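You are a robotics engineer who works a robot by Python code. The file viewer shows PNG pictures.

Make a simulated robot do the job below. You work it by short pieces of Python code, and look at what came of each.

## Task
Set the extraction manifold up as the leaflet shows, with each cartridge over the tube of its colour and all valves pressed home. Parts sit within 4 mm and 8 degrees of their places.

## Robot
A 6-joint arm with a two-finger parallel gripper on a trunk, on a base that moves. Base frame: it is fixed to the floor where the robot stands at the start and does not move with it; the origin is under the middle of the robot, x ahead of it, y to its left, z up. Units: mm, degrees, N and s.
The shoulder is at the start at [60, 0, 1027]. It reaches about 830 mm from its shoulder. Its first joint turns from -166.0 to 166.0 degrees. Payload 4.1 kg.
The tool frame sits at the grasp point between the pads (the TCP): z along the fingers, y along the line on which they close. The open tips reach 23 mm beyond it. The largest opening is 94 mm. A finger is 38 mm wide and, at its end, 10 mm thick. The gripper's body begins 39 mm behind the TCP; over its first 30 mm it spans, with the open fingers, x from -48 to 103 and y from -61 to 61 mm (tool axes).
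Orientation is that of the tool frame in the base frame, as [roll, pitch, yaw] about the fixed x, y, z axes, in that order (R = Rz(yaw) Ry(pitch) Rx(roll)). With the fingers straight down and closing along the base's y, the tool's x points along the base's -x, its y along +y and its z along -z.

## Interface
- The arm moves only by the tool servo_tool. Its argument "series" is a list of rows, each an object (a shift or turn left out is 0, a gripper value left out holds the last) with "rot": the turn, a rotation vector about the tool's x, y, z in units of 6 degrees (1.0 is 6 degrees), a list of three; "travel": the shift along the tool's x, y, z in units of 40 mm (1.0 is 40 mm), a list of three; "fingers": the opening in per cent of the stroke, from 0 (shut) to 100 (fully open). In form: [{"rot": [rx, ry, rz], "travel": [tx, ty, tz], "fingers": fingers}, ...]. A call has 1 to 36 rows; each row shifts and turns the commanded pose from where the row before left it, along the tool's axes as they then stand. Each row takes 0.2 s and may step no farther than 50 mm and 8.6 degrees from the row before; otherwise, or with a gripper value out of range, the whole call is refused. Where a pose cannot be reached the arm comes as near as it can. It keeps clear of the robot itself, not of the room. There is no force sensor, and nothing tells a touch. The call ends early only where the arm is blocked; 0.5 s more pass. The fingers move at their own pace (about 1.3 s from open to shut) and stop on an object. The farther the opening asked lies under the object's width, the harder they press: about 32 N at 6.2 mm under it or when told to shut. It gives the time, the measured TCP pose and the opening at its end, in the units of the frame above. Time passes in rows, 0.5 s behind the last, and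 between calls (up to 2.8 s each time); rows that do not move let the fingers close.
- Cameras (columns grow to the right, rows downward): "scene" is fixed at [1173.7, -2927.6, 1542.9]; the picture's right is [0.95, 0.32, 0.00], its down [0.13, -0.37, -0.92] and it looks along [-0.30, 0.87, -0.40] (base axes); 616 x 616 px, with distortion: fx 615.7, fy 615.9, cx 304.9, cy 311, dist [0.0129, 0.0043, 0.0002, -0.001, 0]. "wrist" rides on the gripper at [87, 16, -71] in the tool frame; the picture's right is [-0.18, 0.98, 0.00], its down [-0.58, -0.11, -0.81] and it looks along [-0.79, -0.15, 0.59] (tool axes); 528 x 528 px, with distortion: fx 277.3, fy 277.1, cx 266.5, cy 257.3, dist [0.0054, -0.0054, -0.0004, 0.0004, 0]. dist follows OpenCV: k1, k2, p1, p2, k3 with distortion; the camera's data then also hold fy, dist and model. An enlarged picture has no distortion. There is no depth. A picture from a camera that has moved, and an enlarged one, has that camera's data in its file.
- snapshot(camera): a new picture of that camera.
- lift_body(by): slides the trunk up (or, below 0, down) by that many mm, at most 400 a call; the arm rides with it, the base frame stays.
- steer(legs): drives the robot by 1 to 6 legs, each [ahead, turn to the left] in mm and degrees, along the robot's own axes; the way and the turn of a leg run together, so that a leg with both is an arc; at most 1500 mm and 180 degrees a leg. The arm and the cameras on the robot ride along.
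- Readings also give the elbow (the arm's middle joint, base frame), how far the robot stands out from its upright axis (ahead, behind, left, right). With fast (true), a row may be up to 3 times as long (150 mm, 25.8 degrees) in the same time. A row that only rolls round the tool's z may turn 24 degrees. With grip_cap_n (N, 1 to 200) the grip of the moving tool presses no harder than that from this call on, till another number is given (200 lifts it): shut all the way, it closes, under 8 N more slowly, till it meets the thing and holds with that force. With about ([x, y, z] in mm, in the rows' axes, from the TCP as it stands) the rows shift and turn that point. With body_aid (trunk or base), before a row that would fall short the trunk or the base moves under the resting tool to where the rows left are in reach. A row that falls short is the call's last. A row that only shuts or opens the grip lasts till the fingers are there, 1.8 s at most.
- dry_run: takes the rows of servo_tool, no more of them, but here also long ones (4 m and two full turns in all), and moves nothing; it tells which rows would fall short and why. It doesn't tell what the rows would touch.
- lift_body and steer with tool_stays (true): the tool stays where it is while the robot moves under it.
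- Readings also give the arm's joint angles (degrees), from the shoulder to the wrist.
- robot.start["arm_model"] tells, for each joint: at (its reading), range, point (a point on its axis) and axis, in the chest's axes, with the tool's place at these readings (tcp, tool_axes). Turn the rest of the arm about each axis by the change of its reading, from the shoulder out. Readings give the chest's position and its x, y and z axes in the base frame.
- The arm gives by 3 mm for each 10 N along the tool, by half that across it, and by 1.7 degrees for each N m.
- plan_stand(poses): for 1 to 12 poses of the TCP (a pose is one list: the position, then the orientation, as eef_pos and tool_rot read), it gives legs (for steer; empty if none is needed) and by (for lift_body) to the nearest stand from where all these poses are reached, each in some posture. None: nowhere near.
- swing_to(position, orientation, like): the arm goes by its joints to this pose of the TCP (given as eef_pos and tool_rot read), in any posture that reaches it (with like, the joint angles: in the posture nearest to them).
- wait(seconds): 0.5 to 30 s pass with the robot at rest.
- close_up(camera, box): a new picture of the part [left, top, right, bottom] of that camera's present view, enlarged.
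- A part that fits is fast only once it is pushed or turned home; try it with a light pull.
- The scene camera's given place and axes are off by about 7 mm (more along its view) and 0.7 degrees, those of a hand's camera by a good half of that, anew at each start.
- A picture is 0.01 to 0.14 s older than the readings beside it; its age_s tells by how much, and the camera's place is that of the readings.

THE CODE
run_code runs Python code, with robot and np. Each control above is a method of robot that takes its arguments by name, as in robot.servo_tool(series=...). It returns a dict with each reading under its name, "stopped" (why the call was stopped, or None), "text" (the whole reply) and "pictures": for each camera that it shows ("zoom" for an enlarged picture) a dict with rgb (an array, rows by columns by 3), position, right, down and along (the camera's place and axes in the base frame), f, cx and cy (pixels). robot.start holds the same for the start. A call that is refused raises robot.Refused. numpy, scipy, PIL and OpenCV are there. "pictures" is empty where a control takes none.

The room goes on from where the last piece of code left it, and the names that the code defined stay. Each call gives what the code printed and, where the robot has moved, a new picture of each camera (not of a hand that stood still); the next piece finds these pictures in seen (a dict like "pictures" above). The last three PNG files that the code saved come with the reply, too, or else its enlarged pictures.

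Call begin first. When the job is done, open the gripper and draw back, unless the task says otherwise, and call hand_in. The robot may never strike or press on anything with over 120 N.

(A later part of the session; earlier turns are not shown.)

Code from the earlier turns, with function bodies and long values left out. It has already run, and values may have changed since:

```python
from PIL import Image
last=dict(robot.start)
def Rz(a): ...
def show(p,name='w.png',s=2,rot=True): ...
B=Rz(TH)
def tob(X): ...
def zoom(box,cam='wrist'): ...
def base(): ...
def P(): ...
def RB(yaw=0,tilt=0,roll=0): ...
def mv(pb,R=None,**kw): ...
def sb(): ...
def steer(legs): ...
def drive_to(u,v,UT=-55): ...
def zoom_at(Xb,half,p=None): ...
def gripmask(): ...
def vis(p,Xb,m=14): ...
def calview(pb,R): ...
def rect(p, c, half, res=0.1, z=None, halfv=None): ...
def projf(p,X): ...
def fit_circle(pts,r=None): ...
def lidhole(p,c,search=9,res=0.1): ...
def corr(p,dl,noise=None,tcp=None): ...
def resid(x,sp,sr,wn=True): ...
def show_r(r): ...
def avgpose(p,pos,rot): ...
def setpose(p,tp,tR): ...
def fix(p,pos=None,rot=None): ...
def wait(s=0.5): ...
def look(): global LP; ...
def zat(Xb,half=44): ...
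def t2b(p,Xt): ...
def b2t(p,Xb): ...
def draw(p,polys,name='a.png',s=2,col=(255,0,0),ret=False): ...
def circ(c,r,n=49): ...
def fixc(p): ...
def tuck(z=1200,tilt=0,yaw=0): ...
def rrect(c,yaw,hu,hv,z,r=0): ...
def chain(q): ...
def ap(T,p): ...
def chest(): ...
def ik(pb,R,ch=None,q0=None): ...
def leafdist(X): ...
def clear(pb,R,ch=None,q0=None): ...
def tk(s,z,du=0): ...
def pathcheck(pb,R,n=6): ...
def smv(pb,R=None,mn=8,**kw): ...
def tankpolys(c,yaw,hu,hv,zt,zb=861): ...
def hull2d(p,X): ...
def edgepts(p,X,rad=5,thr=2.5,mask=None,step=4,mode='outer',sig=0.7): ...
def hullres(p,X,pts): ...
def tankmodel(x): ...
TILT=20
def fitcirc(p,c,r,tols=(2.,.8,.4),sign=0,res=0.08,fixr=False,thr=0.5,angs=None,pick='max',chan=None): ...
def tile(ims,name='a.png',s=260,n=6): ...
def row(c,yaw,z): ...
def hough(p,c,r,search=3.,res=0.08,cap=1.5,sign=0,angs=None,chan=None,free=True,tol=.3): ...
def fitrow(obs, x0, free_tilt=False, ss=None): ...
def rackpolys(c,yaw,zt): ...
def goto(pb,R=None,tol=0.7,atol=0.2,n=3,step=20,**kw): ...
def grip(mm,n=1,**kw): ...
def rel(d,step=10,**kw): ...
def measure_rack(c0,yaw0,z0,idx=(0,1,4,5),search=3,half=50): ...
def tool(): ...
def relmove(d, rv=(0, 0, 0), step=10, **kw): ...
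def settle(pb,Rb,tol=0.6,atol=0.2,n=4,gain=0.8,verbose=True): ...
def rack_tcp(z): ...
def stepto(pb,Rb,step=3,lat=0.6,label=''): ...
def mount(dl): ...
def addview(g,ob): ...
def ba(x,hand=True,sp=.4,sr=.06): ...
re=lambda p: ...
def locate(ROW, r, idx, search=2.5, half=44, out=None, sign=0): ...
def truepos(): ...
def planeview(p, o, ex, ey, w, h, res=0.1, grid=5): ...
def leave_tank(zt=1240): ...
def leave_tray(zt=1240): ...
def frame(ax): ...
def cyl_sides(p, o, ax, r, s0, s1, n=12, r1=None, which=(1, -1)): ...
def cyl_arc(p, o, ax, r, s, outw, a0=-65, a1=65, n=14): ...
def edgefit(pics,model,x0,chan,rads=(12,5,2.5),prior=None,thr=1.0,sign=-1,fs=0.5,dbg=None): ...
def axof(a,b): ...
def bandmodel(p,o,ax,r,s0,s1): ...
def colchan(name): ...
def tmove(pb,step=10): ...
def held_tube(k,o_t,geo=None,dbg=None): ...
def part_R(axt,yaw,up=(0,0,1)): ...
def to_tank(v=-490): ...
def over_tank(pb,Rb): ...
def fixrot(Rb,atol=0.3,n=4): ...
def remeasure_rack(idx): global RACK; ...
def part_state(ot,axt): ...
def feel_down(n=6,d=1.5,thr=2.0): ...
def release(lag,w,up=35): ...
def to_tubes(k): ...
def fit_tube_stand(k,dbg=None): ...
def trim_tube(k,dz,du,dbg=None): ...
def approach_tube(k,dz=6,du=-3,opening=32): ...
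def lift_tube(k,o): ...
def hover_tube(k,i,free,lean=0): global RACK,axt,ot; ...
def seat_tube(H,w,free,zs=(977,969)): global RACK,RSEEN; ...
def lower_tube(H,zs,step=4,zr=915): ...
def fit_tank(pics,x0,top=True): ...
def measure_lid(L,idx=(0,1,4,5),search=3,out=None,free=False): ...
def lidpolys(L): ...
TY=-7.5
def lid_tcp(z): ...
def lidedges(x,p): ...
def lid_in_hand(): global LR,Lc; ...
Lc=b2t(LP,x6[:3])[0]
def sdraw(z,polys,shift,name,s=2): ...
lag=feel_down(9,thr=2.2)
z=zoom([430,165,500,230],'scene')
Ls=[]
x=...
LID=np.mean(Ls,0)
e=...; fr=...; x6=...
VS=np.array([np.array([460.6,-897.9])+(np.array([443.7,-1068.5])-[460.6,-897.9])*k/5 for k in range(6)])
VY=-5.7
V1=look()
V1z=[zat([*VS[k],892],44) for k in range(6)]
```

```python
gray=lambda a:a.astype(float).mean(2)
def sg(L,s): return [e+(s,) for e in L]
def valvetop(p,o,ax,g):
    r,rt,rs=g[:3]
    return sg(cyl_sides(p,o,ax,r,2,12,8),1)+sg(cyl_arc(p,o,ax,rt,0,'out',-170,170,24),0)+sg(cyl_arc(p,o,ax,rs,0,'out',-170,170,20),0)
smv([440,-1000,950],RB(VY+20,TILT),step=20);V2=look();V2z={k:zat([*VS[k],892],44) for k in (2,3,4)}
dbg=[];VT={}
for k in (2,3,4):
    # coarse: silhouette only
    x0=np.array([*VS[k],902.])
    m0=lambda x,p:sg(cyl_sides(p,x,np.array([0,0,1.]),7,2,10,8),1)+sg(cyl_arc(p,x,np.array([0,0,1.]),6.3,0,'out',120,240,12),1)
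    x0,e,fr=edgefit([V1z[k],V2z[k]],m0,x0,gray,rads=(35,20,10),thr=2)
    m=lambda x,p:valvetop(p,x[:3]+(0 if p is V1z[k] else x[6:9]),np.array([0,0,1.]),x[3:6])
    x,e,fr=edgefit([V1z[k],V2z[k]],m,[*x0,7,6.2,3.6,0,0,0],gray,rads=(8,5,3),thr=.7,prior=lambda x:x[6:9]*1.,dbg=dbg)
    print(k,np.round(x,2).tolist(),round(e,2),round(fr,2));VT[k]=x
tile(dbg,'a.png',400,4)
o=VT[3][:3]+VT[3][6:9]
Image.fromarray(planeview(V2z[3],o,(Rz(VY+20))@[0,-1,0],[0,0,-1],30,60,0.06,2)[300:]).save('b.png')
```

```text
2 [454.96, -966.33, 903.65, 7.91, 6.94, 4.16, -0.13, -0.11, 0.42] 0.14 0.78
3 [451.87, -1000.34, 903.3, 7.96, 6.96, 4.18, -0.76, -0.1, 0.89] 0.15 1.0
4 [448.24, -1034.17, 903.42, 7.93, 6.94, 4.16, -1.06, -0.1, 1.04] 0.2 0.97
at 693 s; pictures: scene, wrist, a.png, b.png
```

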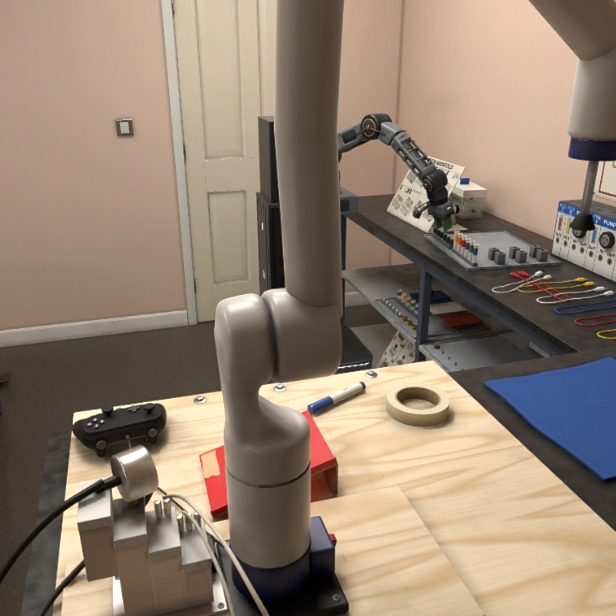

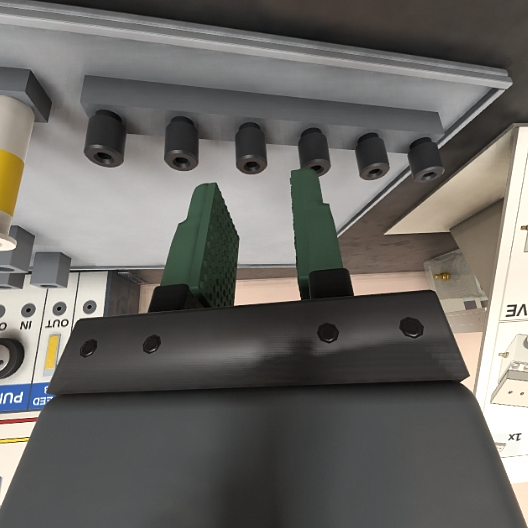

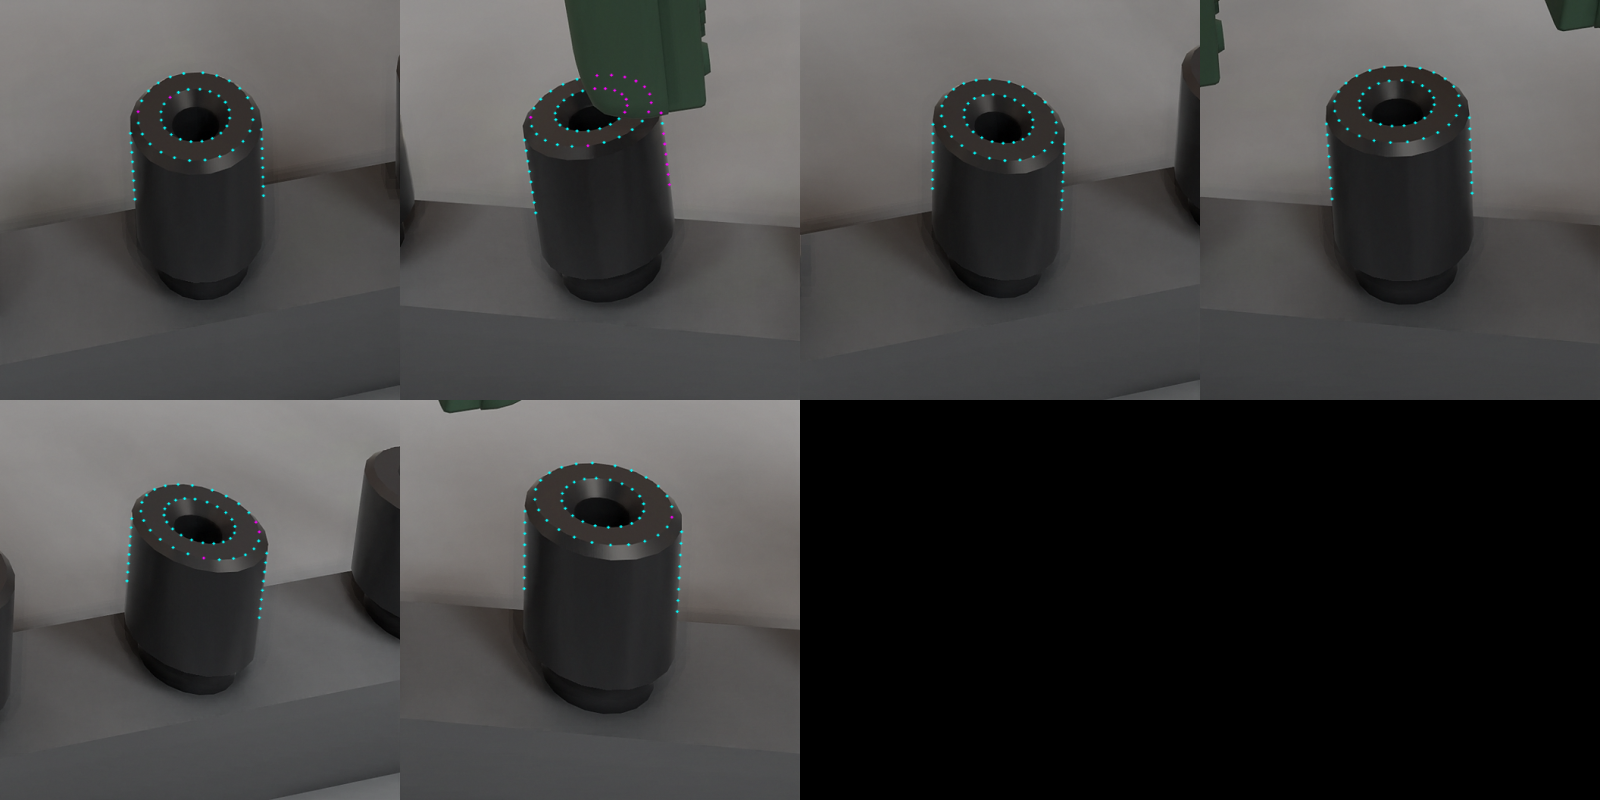

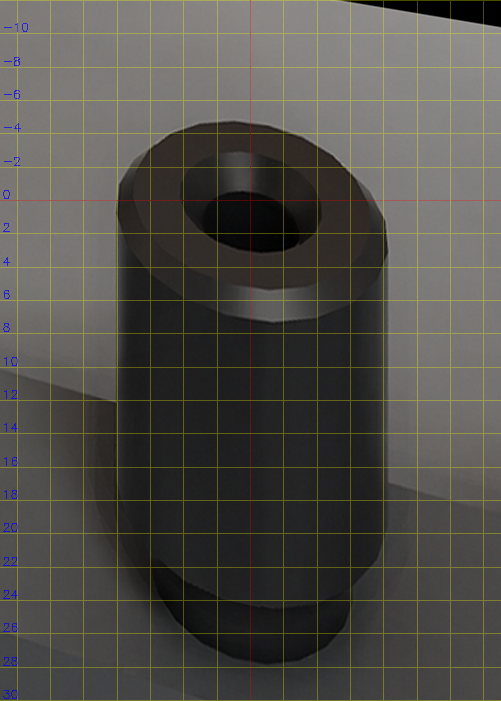

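```python
VG=[7.97,6.97,4.18];UP=np.array([0,0,1.])
d=(VT[4][:2]-VT[2][:2])/2;VS=np.array([VT[3][:2]+[-.3,0]+d*(k-3) for k in range(6)]);VZ=903.7;VY=float(-np.degrees(np.arctan2(-d[0],-d[1])));print(VS,VY)
def fit_valve(c0,dbg=None,zw=0.3,rads=(30,15,8)):
    z=zat(np.array(c0)-[0,0,9],44)
    m0=lambda x,p:sg(cyl_sides(p,x,UP,8,2,10,8),1)+sg(cyl_arc(p,x,UP,7.05,0,'out',130,230,12),1)
    x0,e,fr=edgefit([z],m0,c0,gray,rads=rads,thr=2,prior=lambda x:np.array([(x[2]-c0[2])*2]))
    m=lambda x,p:valvetop(p,x[:3],UP,VG)
    x,e,fr=edgefit([z],m,x0,gray,rads=(6,4,2.5),thr=.7,prior=lambda x:np.array([(x[2]-c0[2])*zw]),dbg=dbg)
    print('  valve',np.round(x,2).tolist(),round(e,2),round(fr,2));return x,e,fr
def approach_valve(k,dz=13,du=2,opening=25):
    dbg=[];Rv=Rz(VY);off=Rv@[du,0,dz]
    smv([VS[k][0]-8,VS[k][1],985],RB(VY,TILT),step=30);grip(opening)
    smv([VS[k][0]-4,VS[k][1],950],RB(VY,TILT),step=20);fixrot(B.T@RB(VY,TILT),0.4);look();x,e,fr=fit_valve(np.r_[VS[k],VZ],dbg);assert fr>.7
    relmove(x+off+[0,0,20]-tob(LP['tp']));relmove([0,0,-20],step=5)
    for it in range(3):
        look();x,e,fr=fit_valve(np.r_[VS[k],VZ],dbg if it==0 else None);assert fr>.6;d=x+off-tob(LP['tp']);print('  trim',d)
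        if abs(d[1])<0.5 and abs(d[0])<1.2 and abs(d[2])<0.9 or it==2: break
        relmove(d)
    dbg.append(LP['rgb'][::-1,::-1]);tile(dbg,'a.png',400,3)
    return b2t(LP,x)[0],(B.T@LP['tR']).T@UP
ot,axt=approach_valve(0);print(ot,axt)
print('grip',grip(0,3,grip_cap_n=25))
relmove([0,0,16],step=2);relmove([0,0,45],step=10);look();o=t2b(LP,ot)[0]
z=zat(o-[0,0,15],55);HV=z
Image.fromarray(planeview(z,o-[0,0,16],Rz(VY)@[0,-1,0],[0,0,-1],36,50,0.05,2)).save('b.png')
```

```text
[[  461.7  -898.6]
 [  458.3  -932.5]
 [  454.9  -966.4]
 [  451.6 -1000.3]
 [  448.2 -1034.3]
 [  444.8 -1068.2]] -5.660641474841633
  valve [461.47, -898.48, 903.53] 0.21 0.97
  valve [461.56, -899.8, 904.19] 0.19 0.97
  trim [ 0.3 -0.9 -0.1]
  valve [461.42, -899.6, 904.14] 0.24 0.97
  trim [ 0.4  0.3 -0. ]
[ 6.   0.4 11.7] [-0.3 -0.  -0.9]
grip 14.5
at 703 s; pictures: scene, wrist, a.png, b.png
```

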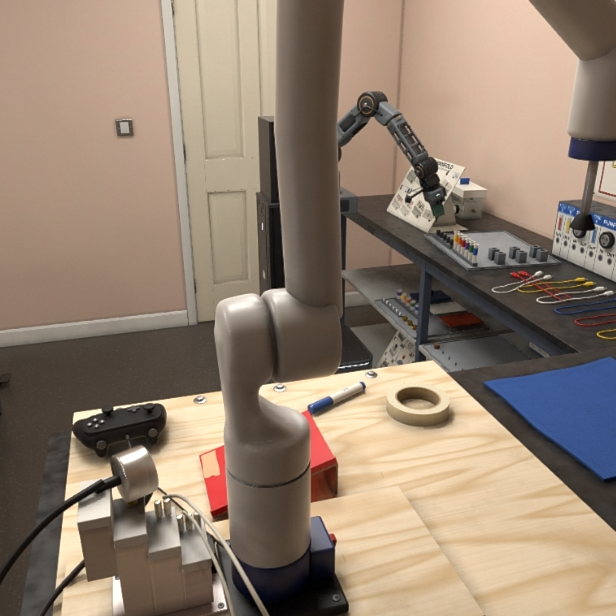

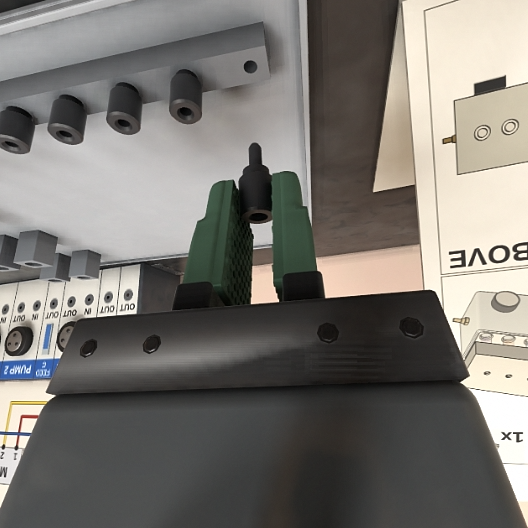

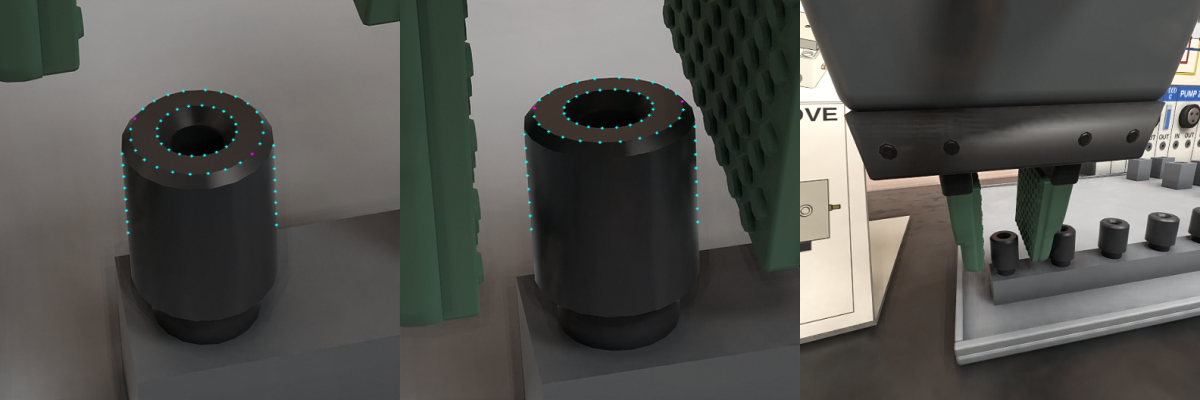

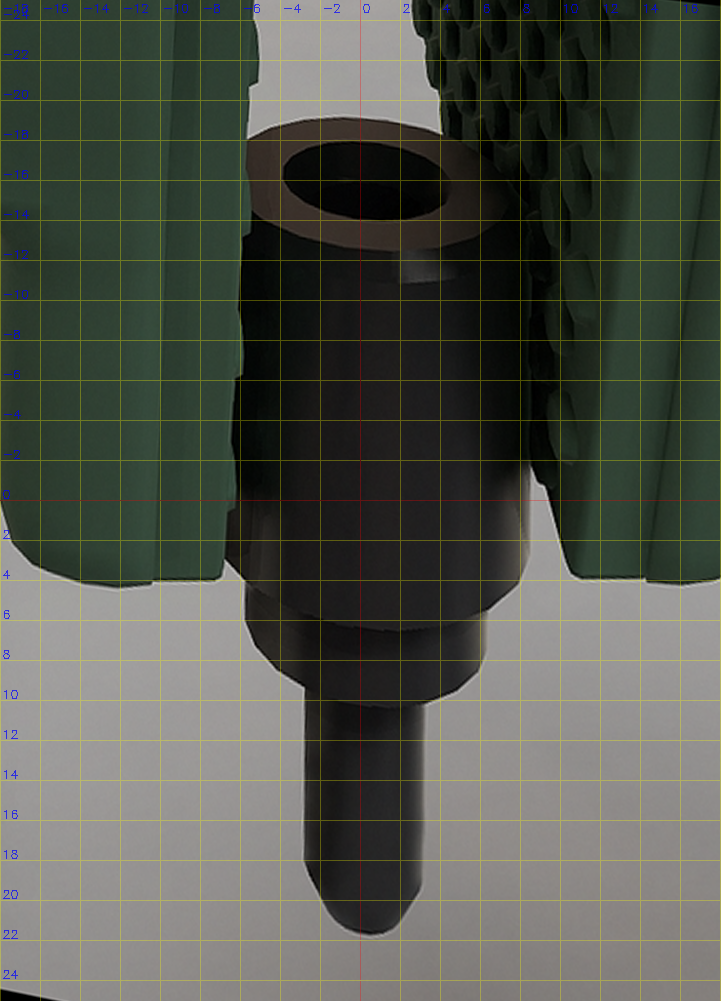

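```python
def valvemodel(p,o,ax,g):
    sc,rc,rs,st,rt=g
    return (sg(cyl_arc(p,o,ax,VG[1],0,'out',-40,50,8),-1)+sg(cyl_arc(p,o,ax,VG[1],0,'out',140,220,8),1)+sg(cyl_arc(p,o,ax,VG[2],0,'out',-170,170,20),1)
      +sg(cyl_arc(p,o,ax,rc,sc,'down',-75,-45,4)+cyl_arc(p,o,ax,rc,sc,'down',45,75,4),1)+sg(cyl_sides(p,o,ax,rs,27.5,33.5,8),1)+sg(cyl_arc(p,o,ax,rt,st,'down',-40,40,6),1))
def held_valve(ot,axt,geo,dbg=None,ow=0.5):
    p=look();Rb=B.T@p['tR'];o=t2b(p,ot)[0];ax0=Rb@axt;a0=np.degrees(np.arctan(ax0[:2]/ax0[2]))
    z=zat(o-ax0*16,55)
    m=lambda x,p:valvemodel(p,x[:3],axof(x[3],x[4]),geo if geo is not None else x[5:])
    x0=[*o,*a0]+([22,6,3,36,2] if geo is None else [])
    pr=lambda x:np.r_[(x[:3]-o)*ow,(x[3]-a0[0])*(5 if geo is None else .1),[(x[9]-2)*5] if geo is None else []]
    x,e,fr=edgefit([z],m,x0,gray,rads=(12,7,4,2.5),prior=pr,thr=.7,dbg=dbg)
    o2=b2t(p,x[:3])[0];a2=Rb.T@axof(x[3],x[4])
    print('  held valve',np.round(x,2).tolist(),round(e,2),round(fr,2),'tool',np.round(o2,2).tolist(),np.round(np.degrees([np.arctan2(-a2[0],-a2[2]),np.arcsin(a2[1])]),2).tolist())
    return o2,a2,x
dbg=[];o2,a2,x=held_valve(ot*[1,0,1],axt,None,dbg,ow=8);VGEO=x[5:].copy()
ot,axt,x=held_valve(o2,a2,VGEO,dbg);tile(dbg,'a.png',528,2)
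def tray_to_tank(pb,Rb):
    p=P();smv([min(p[0],450),p[1],1190],step=35);u,v,h=base();smv([470,(p[1]+pb[1])/2,1240],step=40)
    smv([690,pb[1],1240],B@Rb,step=40);smv([max(pb[0],778)-22,pb[1],1185],step=30);smv([max(pb[0],778),pb[1],1130],step=25);smv(pb,B@Rb,step=20)
i=0;H=row(LID[:2],LID[3],LID[2])[i];Rb=part_R(axt,LID[3])
tray_to_tank(H+[0,0,36+14]-Rb@ot,Rb);print(fixrot(Rb));sb()
ot,axt,x=held_valve(ot,axt,VGEO);xl,X=measure_lid(LID,idx=(0,1,2))
o=t2b(LP,ot)[0];ax=B.T@LP['tR']@axt;print('tip-hole',o-36*ax-X[i]);show(zat(X[i]+[0,0,15],70),'b.png')
```

```text
held valve [461.87, -899.67, 964.48, 0.09, -0.34, 22.07, 5.92, 2.93, 36.03, 1.99] 0.22 0.98 tool [5.99, 0.04, 11.67] [20.1, -0.43]
  held valve [461.92, -899.68, 964.45, 0.13, -0.35] 0.23 0.98 tool [5.95, 0.03, 11.71] [20.14, -0.43]
[-0.   0.1 -0.2]
t 712.5 P [ 799.  -441.3 1057.3] zaxis [ 19.7  -2.9 -53.7] yaxis [ 7.2 56.8 -0.4] grip 14.5 q [-6.7, 63.4, 0.0, 39.7, -6.2, 57.4, 16.5] base [  50.4 -507.8    0.1] chestz 1157.9
  held valve [797.24, -441.14, 1044.37, -0.05, -0.05] 0.05 0.98 tool [5.89, 0.03, 11.74] [20.19, -0.43]
  lid [783.73, -535.84, 993.98, -7.43] 0.02 [0, 1, 2]
tip-hole [ 1.1 -0.5 14.4]
at 712 s; pictures: scene, wrist, a.png, b.png
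```

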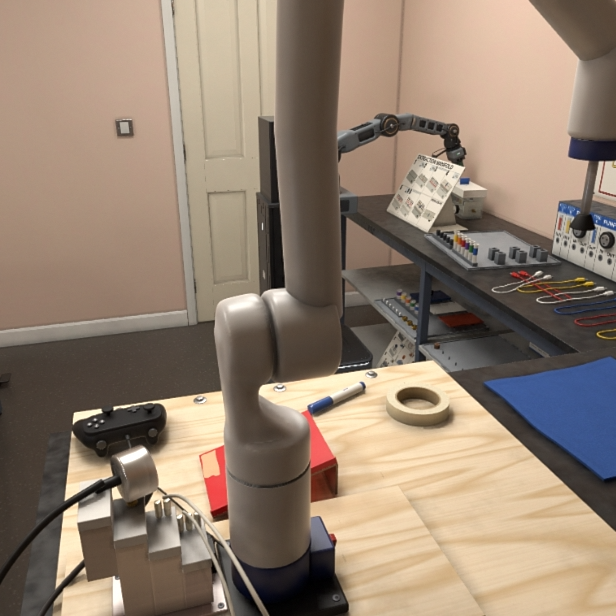

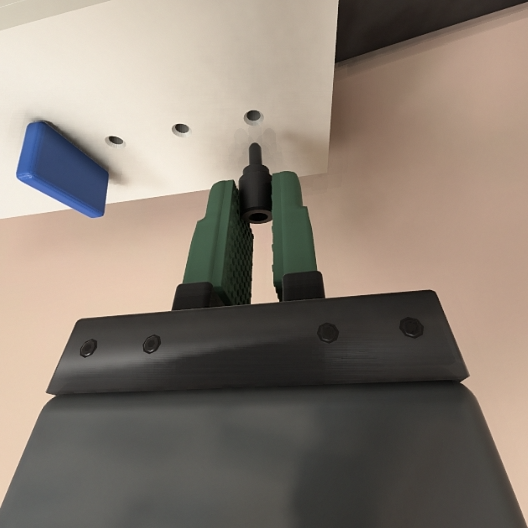

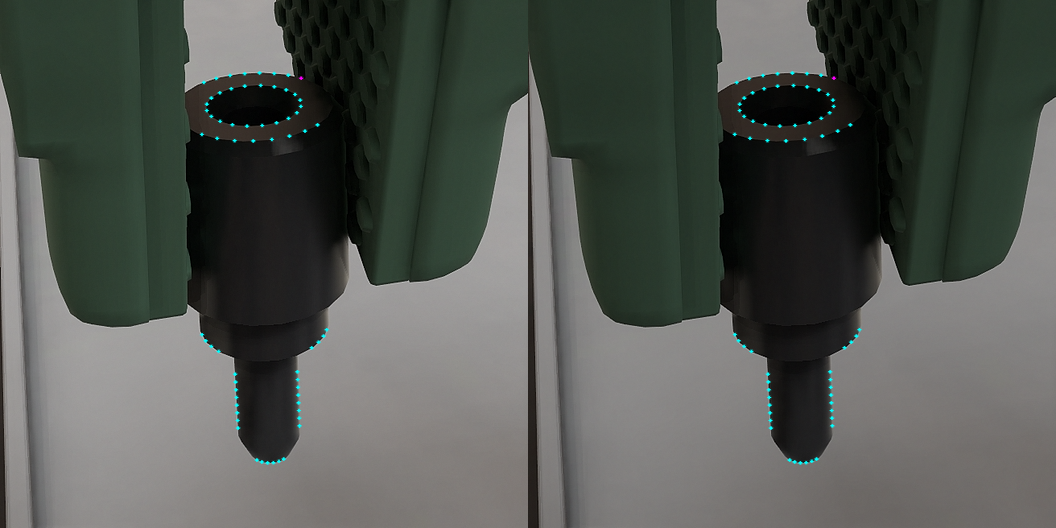

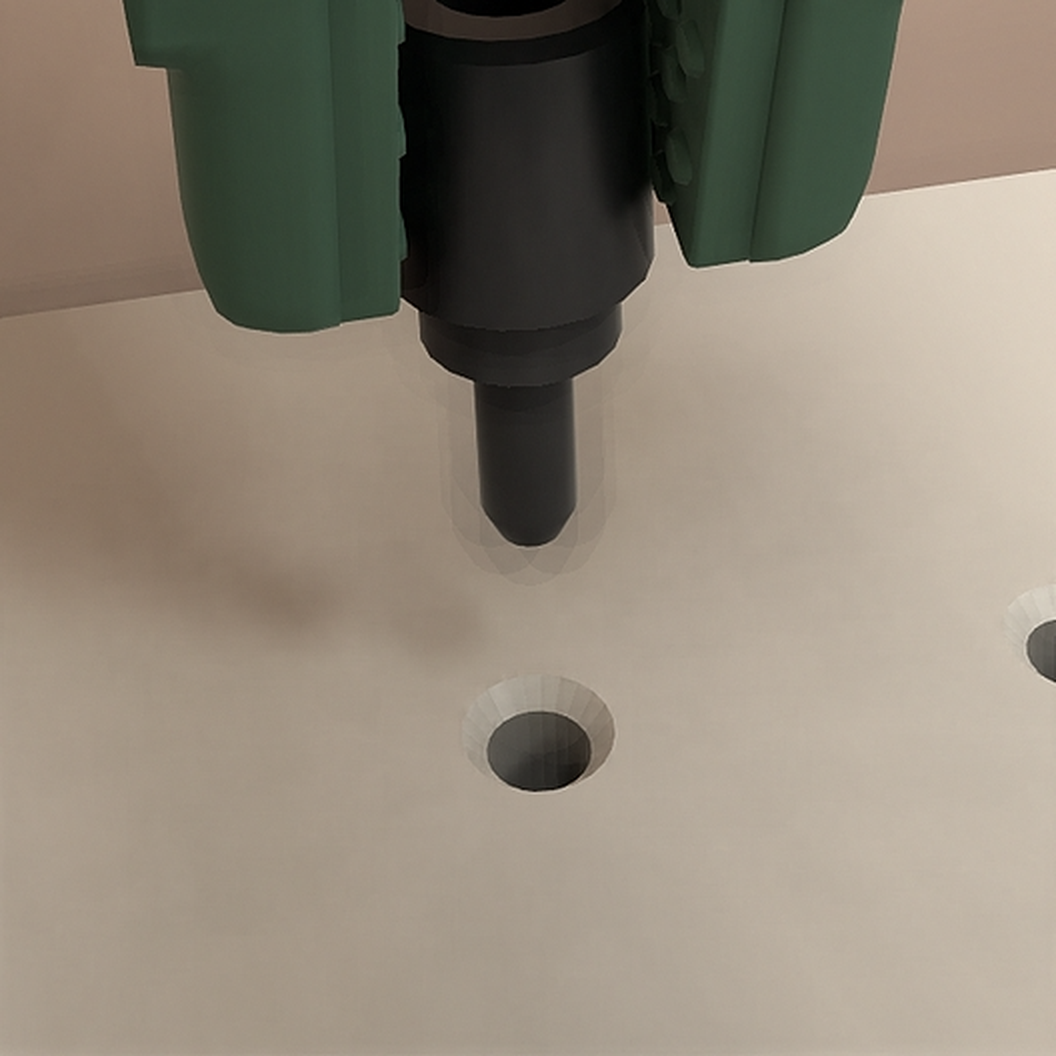

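```python
def lidoff(idx,search=2.):
    d,e,n=locate(LID,4.79,idx,search=search);assert n>=2,'lid not seen';return d
def rel_state(i,idx,ot,axt):
    look();d=lidoff(idx);H=row(LID[:2],LID[3],LID[2])[i]
    return t2b(LP,ot)[0]+d-H,B.T@LP['tR']@axt
def align(i,idx,L,ztop,tol=0.4,n=4):
    for k in range(n):
        o,ax=rel_state(i,idx,ot,axt);tip=o-ax*(L-3);print('  top z %.2f'%o[2],'lat',np.round(tip[:2],2).tolist())
        if np.linalg.norm(tip[:2])<tol and abs(o[2]-ztop)<1.2 or k==n-1: return o
        relmove(np.r_[-tip[:2],ztop-o[2]],step=4)
o=align(0,(1,2),36,39)
zc=o[2]
for dd in (5,3,2,2,2,1.5,1.5,1.5,1.5,1.5,1.5,1.5):
    relmove([0,0,-dd],step=1);zc-=dd;o,ax=rel_state(0,(1,2),ot,axt)
    print('cmd %.1f top %.2f lag %.2f'%(zc,o[2],o[2]-zc),'lat',np.round(o[:2],2).tolist(),np.round(np.degrees(ax[:2]),2).tolist(),last['grip_width'])
    if o[2]-zc>4: break
o2,a2,x=held_valve(ot,axt,VGEO,ow=3);show(zat(t2b(LP,ot)[0]-[0,0,14],55),'b.png')
```

```text
top z 50.52 lat [0.91, -0.34]
  top z 38.43 lat [0.25, -0.14]
cmd 33.4 top 33.80 lag 0.37 lat [0.04, 0.23] [0.06, -0.04] 14.5
cmd 30.4 top 32.22 lag 1.79 lat [0.25, -0.15] [-0.12, -0.07] 14.5
cmd 28.4 top 30.77 lag 2.35 lat [0.14, -0.1] [-0.13, -0.07] 14.5
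cmd 26.4 top 28.32 lag 1.89 lat [0.24, -0.12] [-0.11, -0.05] 14.5
cmd 24.4 top 27.40 lag 2.98 lat [0.11, -0.11] [-0.24, -0.1] 14.5
cmd 22.9 top 27.17 lag 4.24 lat [0.09, -0.1] [-0.25, -0.1] 14.5
  held valve [797.12, -440.31, 1021.39, -0.35, -0.11] 0.22 0.82 tool [5.83, 0.03, 11.79] [20.09, -0.45]
at 718 s; pictures: scene, wrist, b.png
```

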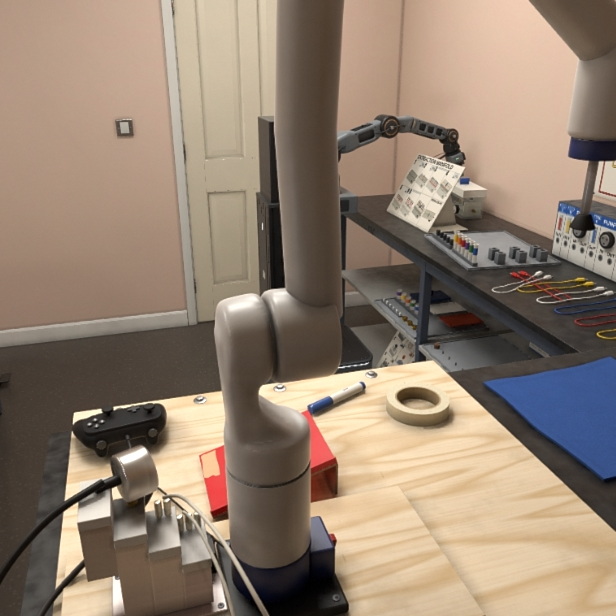

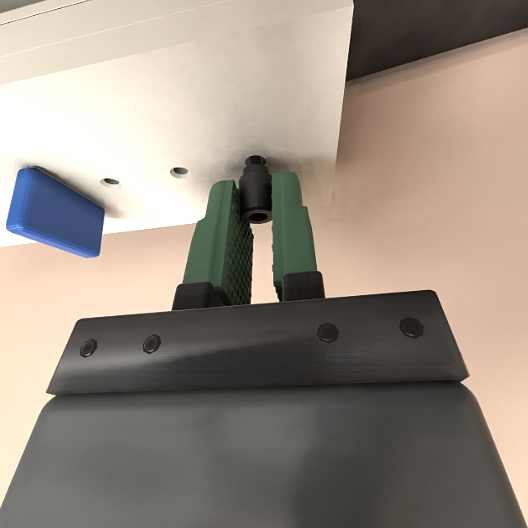

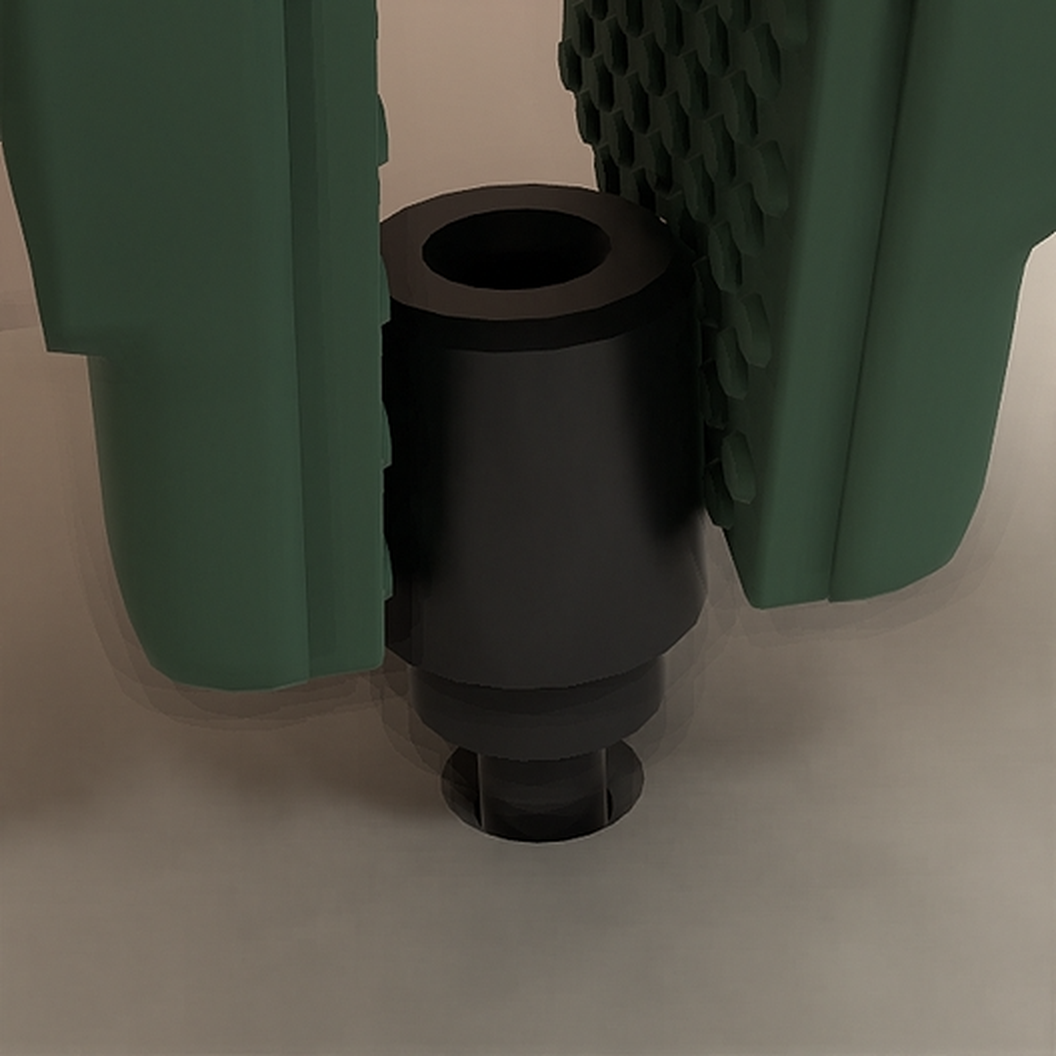

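```python
for dd in [1.5]*10:
    relmove([0,0,-dd],step=1);zc-=dd;o2,a2,x=held_valve(ot,axt,VGEO,ow=1);d=lidoff((1,2));H=row(LID[:2],LID[3],LID[2])[0];o=t2b(LP,ot)[0]+d-H;ov=x[:3]+d-H
    print('cmd %.1f hand %.2f valve %.2f lag %.2f'%(zc,o[2],ov[2],o[2]-zc),'lat',np.round(ov[:2],2).tolist(),'lid off',d,last['grip_width'])
    if o[2]-zc>8 or ov[2]<22.25 or ov[2]-o[2]>2: break
show(zat(t2b(LP,ot)[0]-[0,0,14],55),'b.png')
```

```text
held valve [796.67, -440.79, 1019.99, -0.33, -0.28] 0.27 0.88 tool [5.97, 0.06, 11.65] [20.17, -0.64]
cmd 21.4 hand 26.54 valve 26.60 lag 5.11 lat [0.03, -0.09] lid off [-0.   0.3  0.4] 14.5
  held valve [797.21, -440.42, 1019.29, -0.55, -0.1] 0.16 0.73 tool [5.56, -0.03, 12.07] [19.96, -0.52]
cmd 19.9 hand 25.97 valve 25.77 lag 6.04 lat [0.51, -0.22] lid off [-0.1 -0.2  0.2] 14.5
  held valve [797.26, -440.86, 1017.88, -0.43, 0.11] 0.05 0.64 tool [5.93, 0.06, 11.69] [20.18, -0.33]
cmd 18.4 hand 23.46 valve 23.49 lag 5.03 lat [-0.08, -0.03] lid off [-0.7  0.4 -0.6] 14.5
  held valve [796.19, -440.2, 1016.9, -0.24, -0.42] 0.24 0.67 tool [6.66, 0.26, 10.94] [20.48, -0.73]
cmd 16.9 hand 22.45 valve 22.92 lag 5.52 lat [-1.01, 0.23] lid off [-0.6  0.  -0.2] 14.5
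  held valve [797.88, -440.35, 1015.98, -0.54, 0.39] 0.2 0.71 tool [5.8, 0.02, 11.83] [20.08, -0.11]
cmd 15.4 hand 21.66 valve 21.61 lag 6.24 lat [0.21, -0.18] lid off [-1.  -0.2 -0.6] 14.5
at 721 s; pictures: scene, wrist, b.png
```

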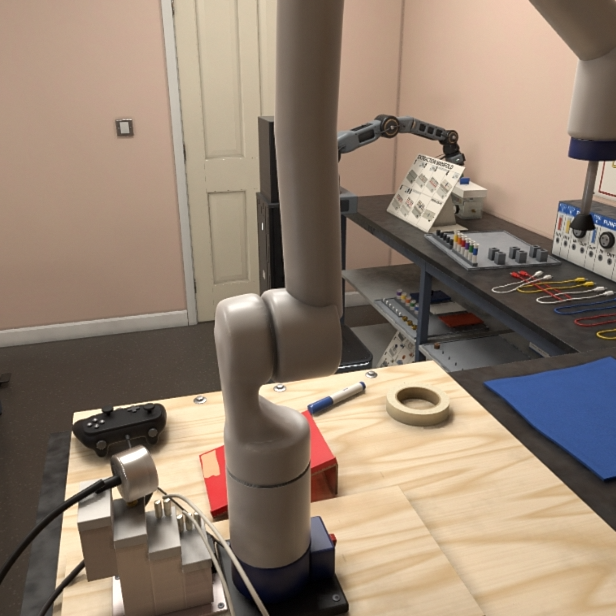

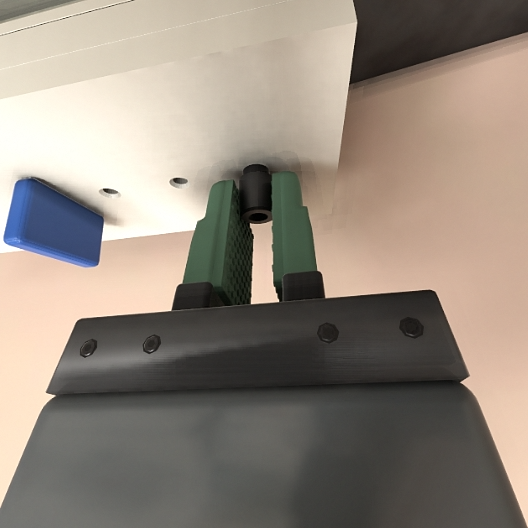

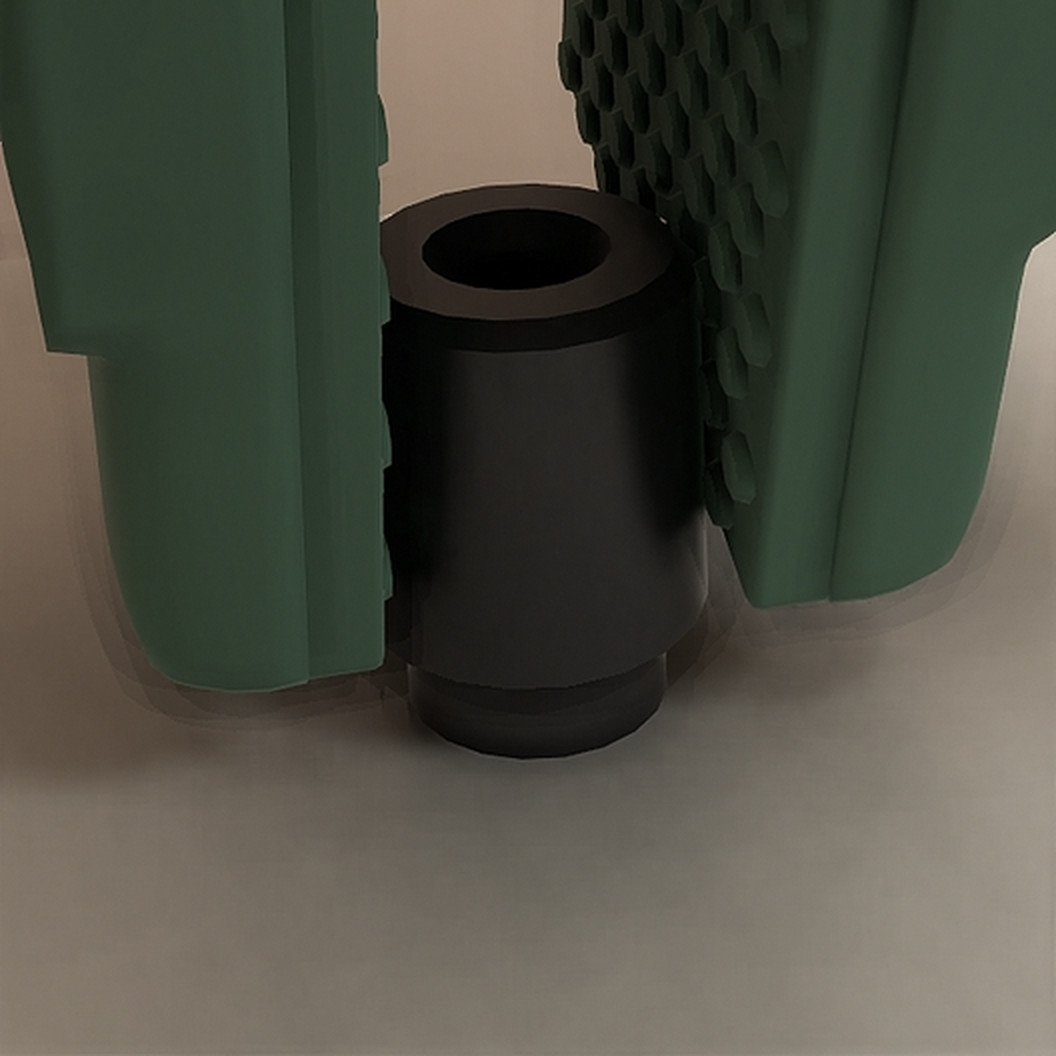

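```python
for dd in (1.5,1.5,-5,-4,-1.5):
    relmove([0,0,-dd],step=1.5);zc-=dd;o,ax=rel_state(0,(1,2),ot,axt)
    print('cmd %.1f top %.2f lag %.2f'%(zc,o[2],o[2]-zc),'lat',np.round(o[:2],2).tolist(),'P',tob(LP['tp']))
relmove([0,0,o[2]-zc]);print(grip(21,3));relmove([0,0,14],step=3);relmove([-4,0,22],step=8);look()
H=row(LID[:2],LID[3],LID[2])[0];dbg=[];x,e,fr=fit_valve(H+[0,0,22],dbg,zw=.05,rads=(15,8));d=lidoff((1,2));print('valve rel hole',x+d-H,'lid off',d)
dbg.append(LP['rgb'][::-1,::-1]);tile(dbg,'a.png',528,2)
```

```text
cmd 13.9 top 21.68 lag 7.75 lat [0.09, -0.21] P [ 799.1 -440.4 1029.2]
cmd 12.4 top 21.79 lag 9.37 lat [-0.04, -0.15] P [ 799.1 -440.5 1029.1]
cmd 17.4 top 21.87 lag 4.44 lat [-0.02, -0.12] P [ 799.  -440.5 1029.4]
cmd 21.4 top 21.83 lag 0.41 lat [0.23, -0.16] P [ 799.7 -440.7 1029.2]
cmd 22.9 top 21.84 lag -1.08 lat [0.21, -0.16] P [ 799.7 -440.7 1029.1]
20.5
  valve [796.55, -440.29, 1015.51] 0.17 0.97
valve rel hole [-0.   0.1 22. ] lid off [ 0.1 -0.   0.2]
at 728 s; pictures: scene, wrist, a.png
```

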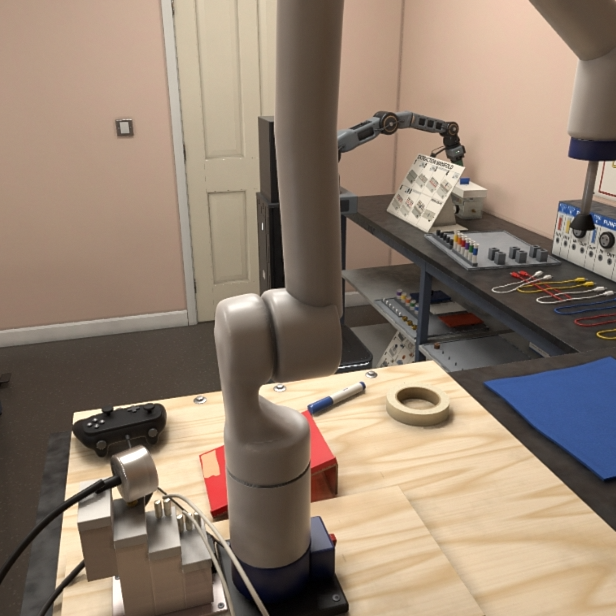

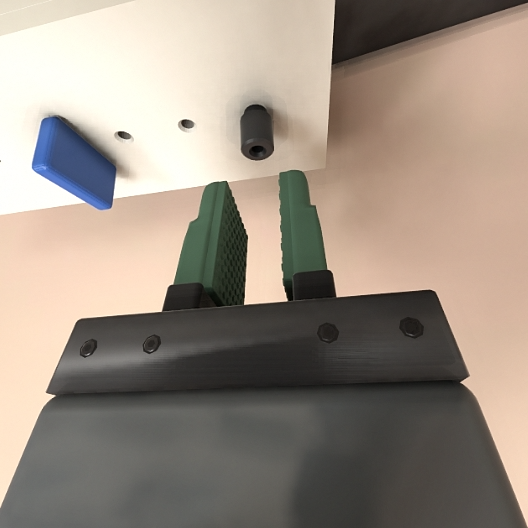

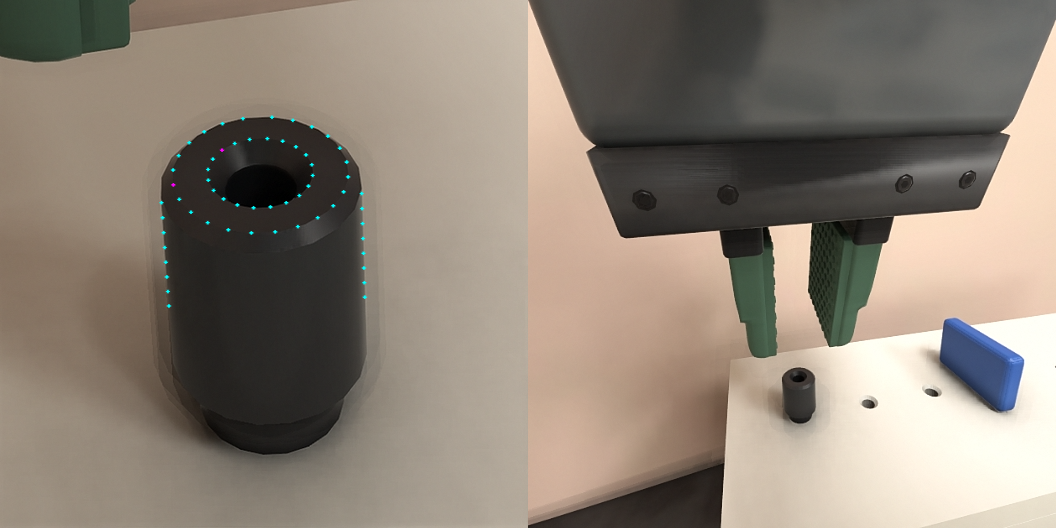

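```python
def tank_to_tray(pb):
    p=P();smv([max(p[0],772),p[1],max(1150,p[2])],step=25);smv([700,p[1],1240],step=30)
    smv([470,(p[1]+pb[1])/2,1240],RB(VY,TILT),step=40);smv([440,pb[1],1170],step=40)
def fetch_valve(k,i,dz=13,du=2):
    global ot,axt
    tank_to_tray(VS[k]);ot,axt=approach_valve(k,dz,du)
    w=grip(0,3,grip_cap_n=25);print('grip',w);assert 13<w<16.5
    relmove([0,0,16],step=2);relmove([0,0,45],step=10);dbg=[]
    ot,axt,x=held_valve(ot*[1,0,1],axt,VGEO,dbg)
    H=row(LID[:2],LID[3],LID[2])[i];Rb=part_R(axt,LID[3])
    tray_to_tank(H+[0,0,36+(36 if i in (2,3) else 28)]-Rb@ot,Rb);print('rot',fixrot(Rb))
    ot,axt,x=held_valve(ot,axt,VGEO,dbg);dbg.append(LP['rgb'][::-1,::-1]);tile(dbg,'b.png',400,3)
fetch_valve(1,2,dz=17)
o=align(2,(1,2,4,5),36,50,n=2);o=align(2,(1,4,5),36,39);show(LP,'c.png')
```

```text
valve [458.74, -933.06, 903.4] 0.22 0.95
  valve [457.69, -933.13, 903.19] 0.19 0.98
  trim [ 0.5 -0.1  0. ]
grip 14.2
  held valve [458.42, -933.42, 965.05, 0.09, -0.47] 0.18 0.97 tool [7.11, 0.03, 15.2] [20.17, -0.25]
rot [0.2 0.2 0.3]
  held valve [787.28, -512.17, 1064.82, -0.21, 0.29] 0.22 1.0 tool [7.12, 0.05, 15.16] [20.14, -0.12]
  top z 71.08 lat [0.09, 0.12]
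  top z 50.05 lat [0.16, -0.2]
  top z 50.08 lat [0.16, -0.18]
  top z 39.33 lat [0.42, 0.59]
  top z 39.18 lat [0.1, -0.38]
at 758 s; pictures: scene, wrist, a.png, b.png, c.png
```

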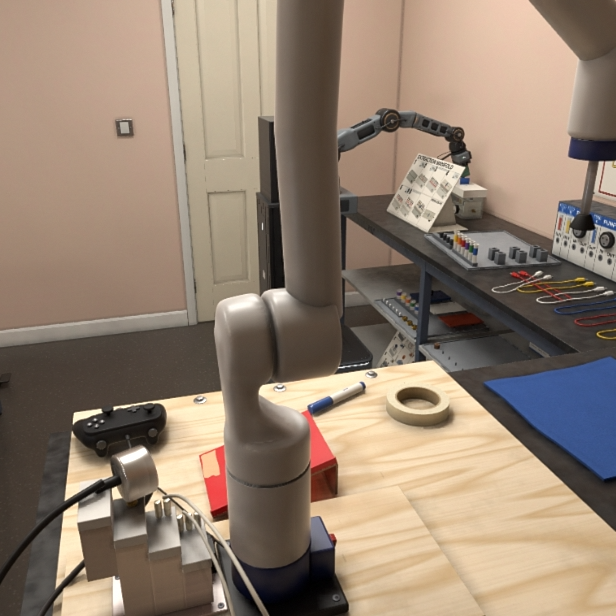

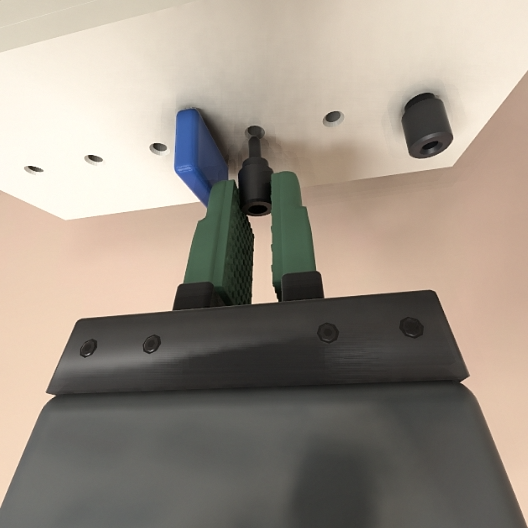

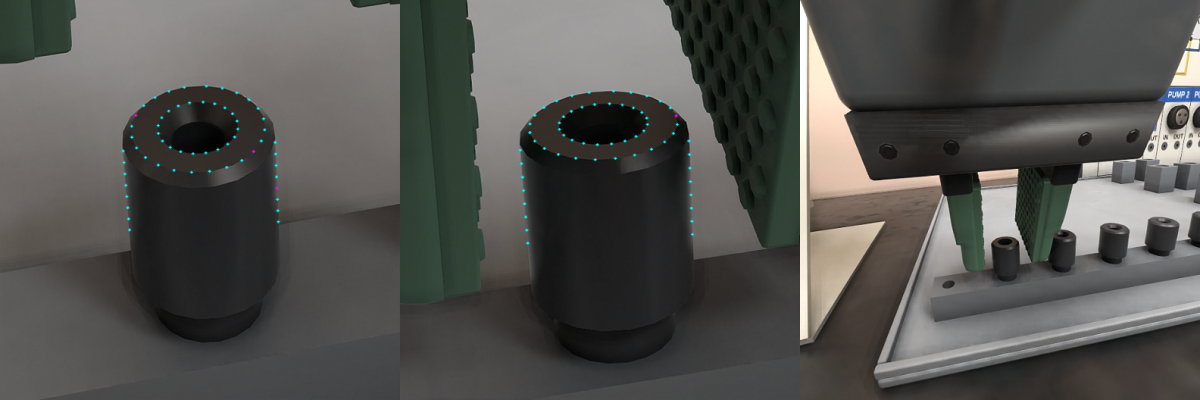

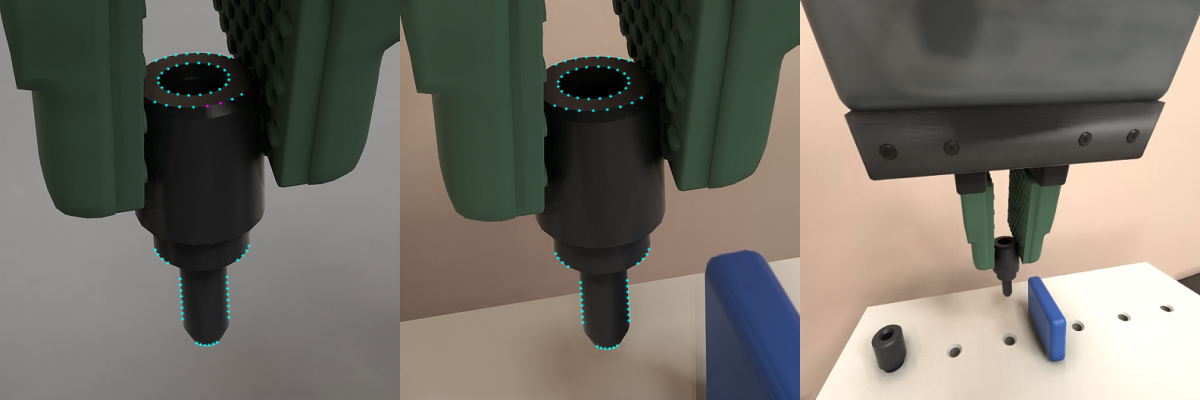

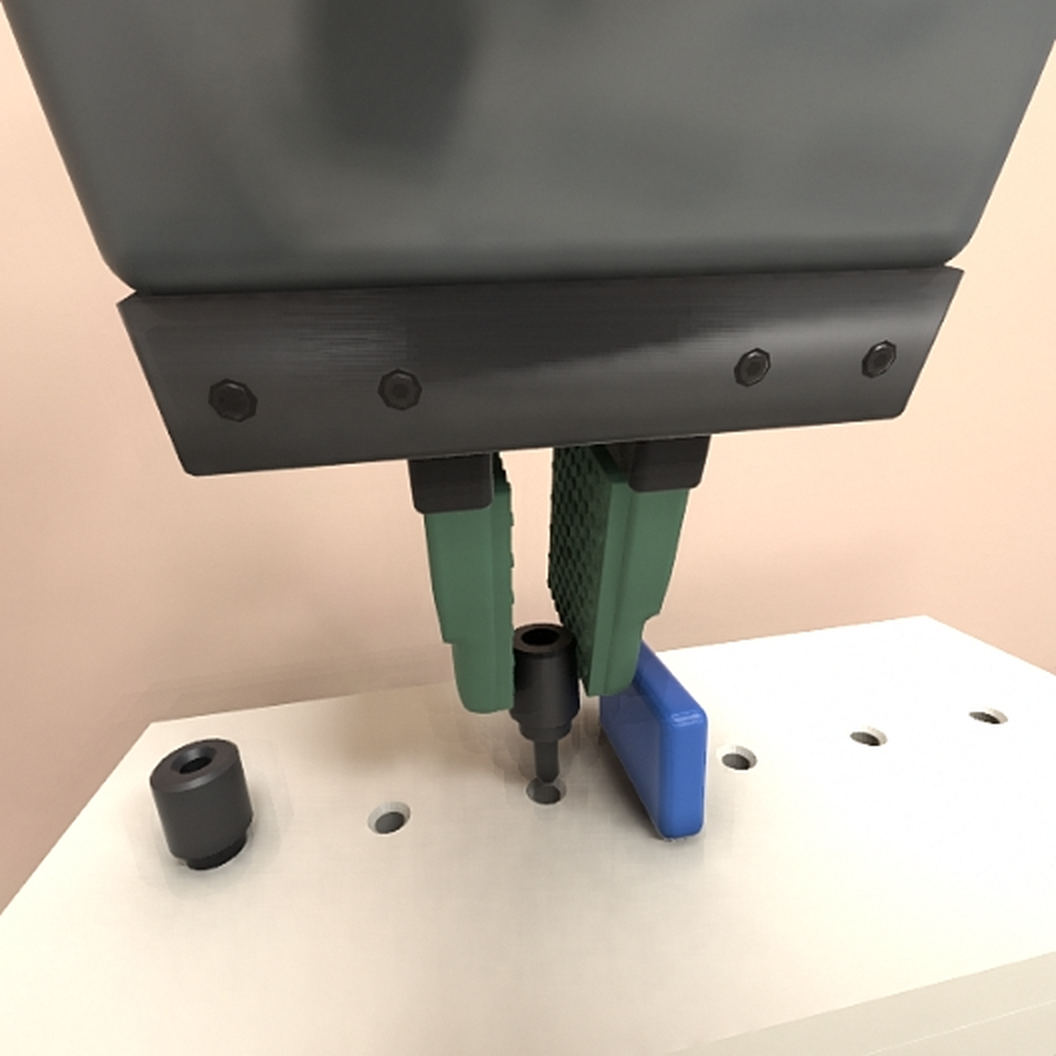

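```python
def push(i,idx,zc,steps,stop,maxlag=8):
    for dd in steps:
        relmove([0,0,-dd],step=1.2);zc-=dd;o,ax=rel_state(i,idx,ot,axt)
        print('  cmd %.1f top %.2f lag %.2f'%(zc,o[2],o[2]-zc),'lat',np.round(o[:2],2).tolist(),np.round(np.degrees(ax[:2]),2).tolist(),last['grip_width'])
        if o[2]-zc>maxlag or o[2]<stop: break
    return zc,o
def check_valve(i,idx,z0):
    look();H=row(LID[:2],LID[3],LID[2])[i];dbg=[];x,e,fr=fit_valve(H+[0,0,z0],dbg,zw=.05,rads=(25,15,8));d=lidoff(idx);r=x+d-H;print('valve rel hole',np.round(r,2).tolist(),'lid off',d)
    dbg.append(LP['rgb'][::-1,::-1]);tile(dbg,'a.png',528,2);return r
zc,o=push(2,(1,3,4),o[2],(5.5,2.5,1.5,1.5,1,1,1,1),30.3,5)
relmove([0,0,max(0,o[2]-zc-0.3)]);print(grip(17.8,3));o2,ax=rel_state(2,(1,3,4),ot,axt);print(o2,tob(LP['tp']))
relmove([0,0,14],step=3);relmove([-4,0,14],step=8);r=check_valve(2,(1,3,4),o[2])
```

```text
cmd 33.7 top 33.39 lag -0.29 lat [0.09, 0.11] [-0.23, 0.28] 14.2
  cmd 31.2 top 31.75 lag 0.57 lat [0.1, 0.11] [-0.24, 0.28] 14.2
  cmd 29.7 top 31.06 lag 1.37 lat [0.05, 0.11] [-0.24, 0.3] 14.2
   hole 1 rejected 4.81696605044816 0.021149758541215924 0.32626893916610994
  cmd 28.2 top 28.58 lag 0.40 lat [0.15, 0.03] [-0.26, 0.35] 14.2
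18.3
[-0.1  1.1 28. ] [ 787.3 -512.3 1038.5]
  valve [787.01, -512.03, 1022.92] 0.88 0.77
valve rel hole [-0.04, 1.37, 28.48] lid off [ 0.1  1.6 -0.7]
at 765 s; pictures: scene, wrist, a.png
```

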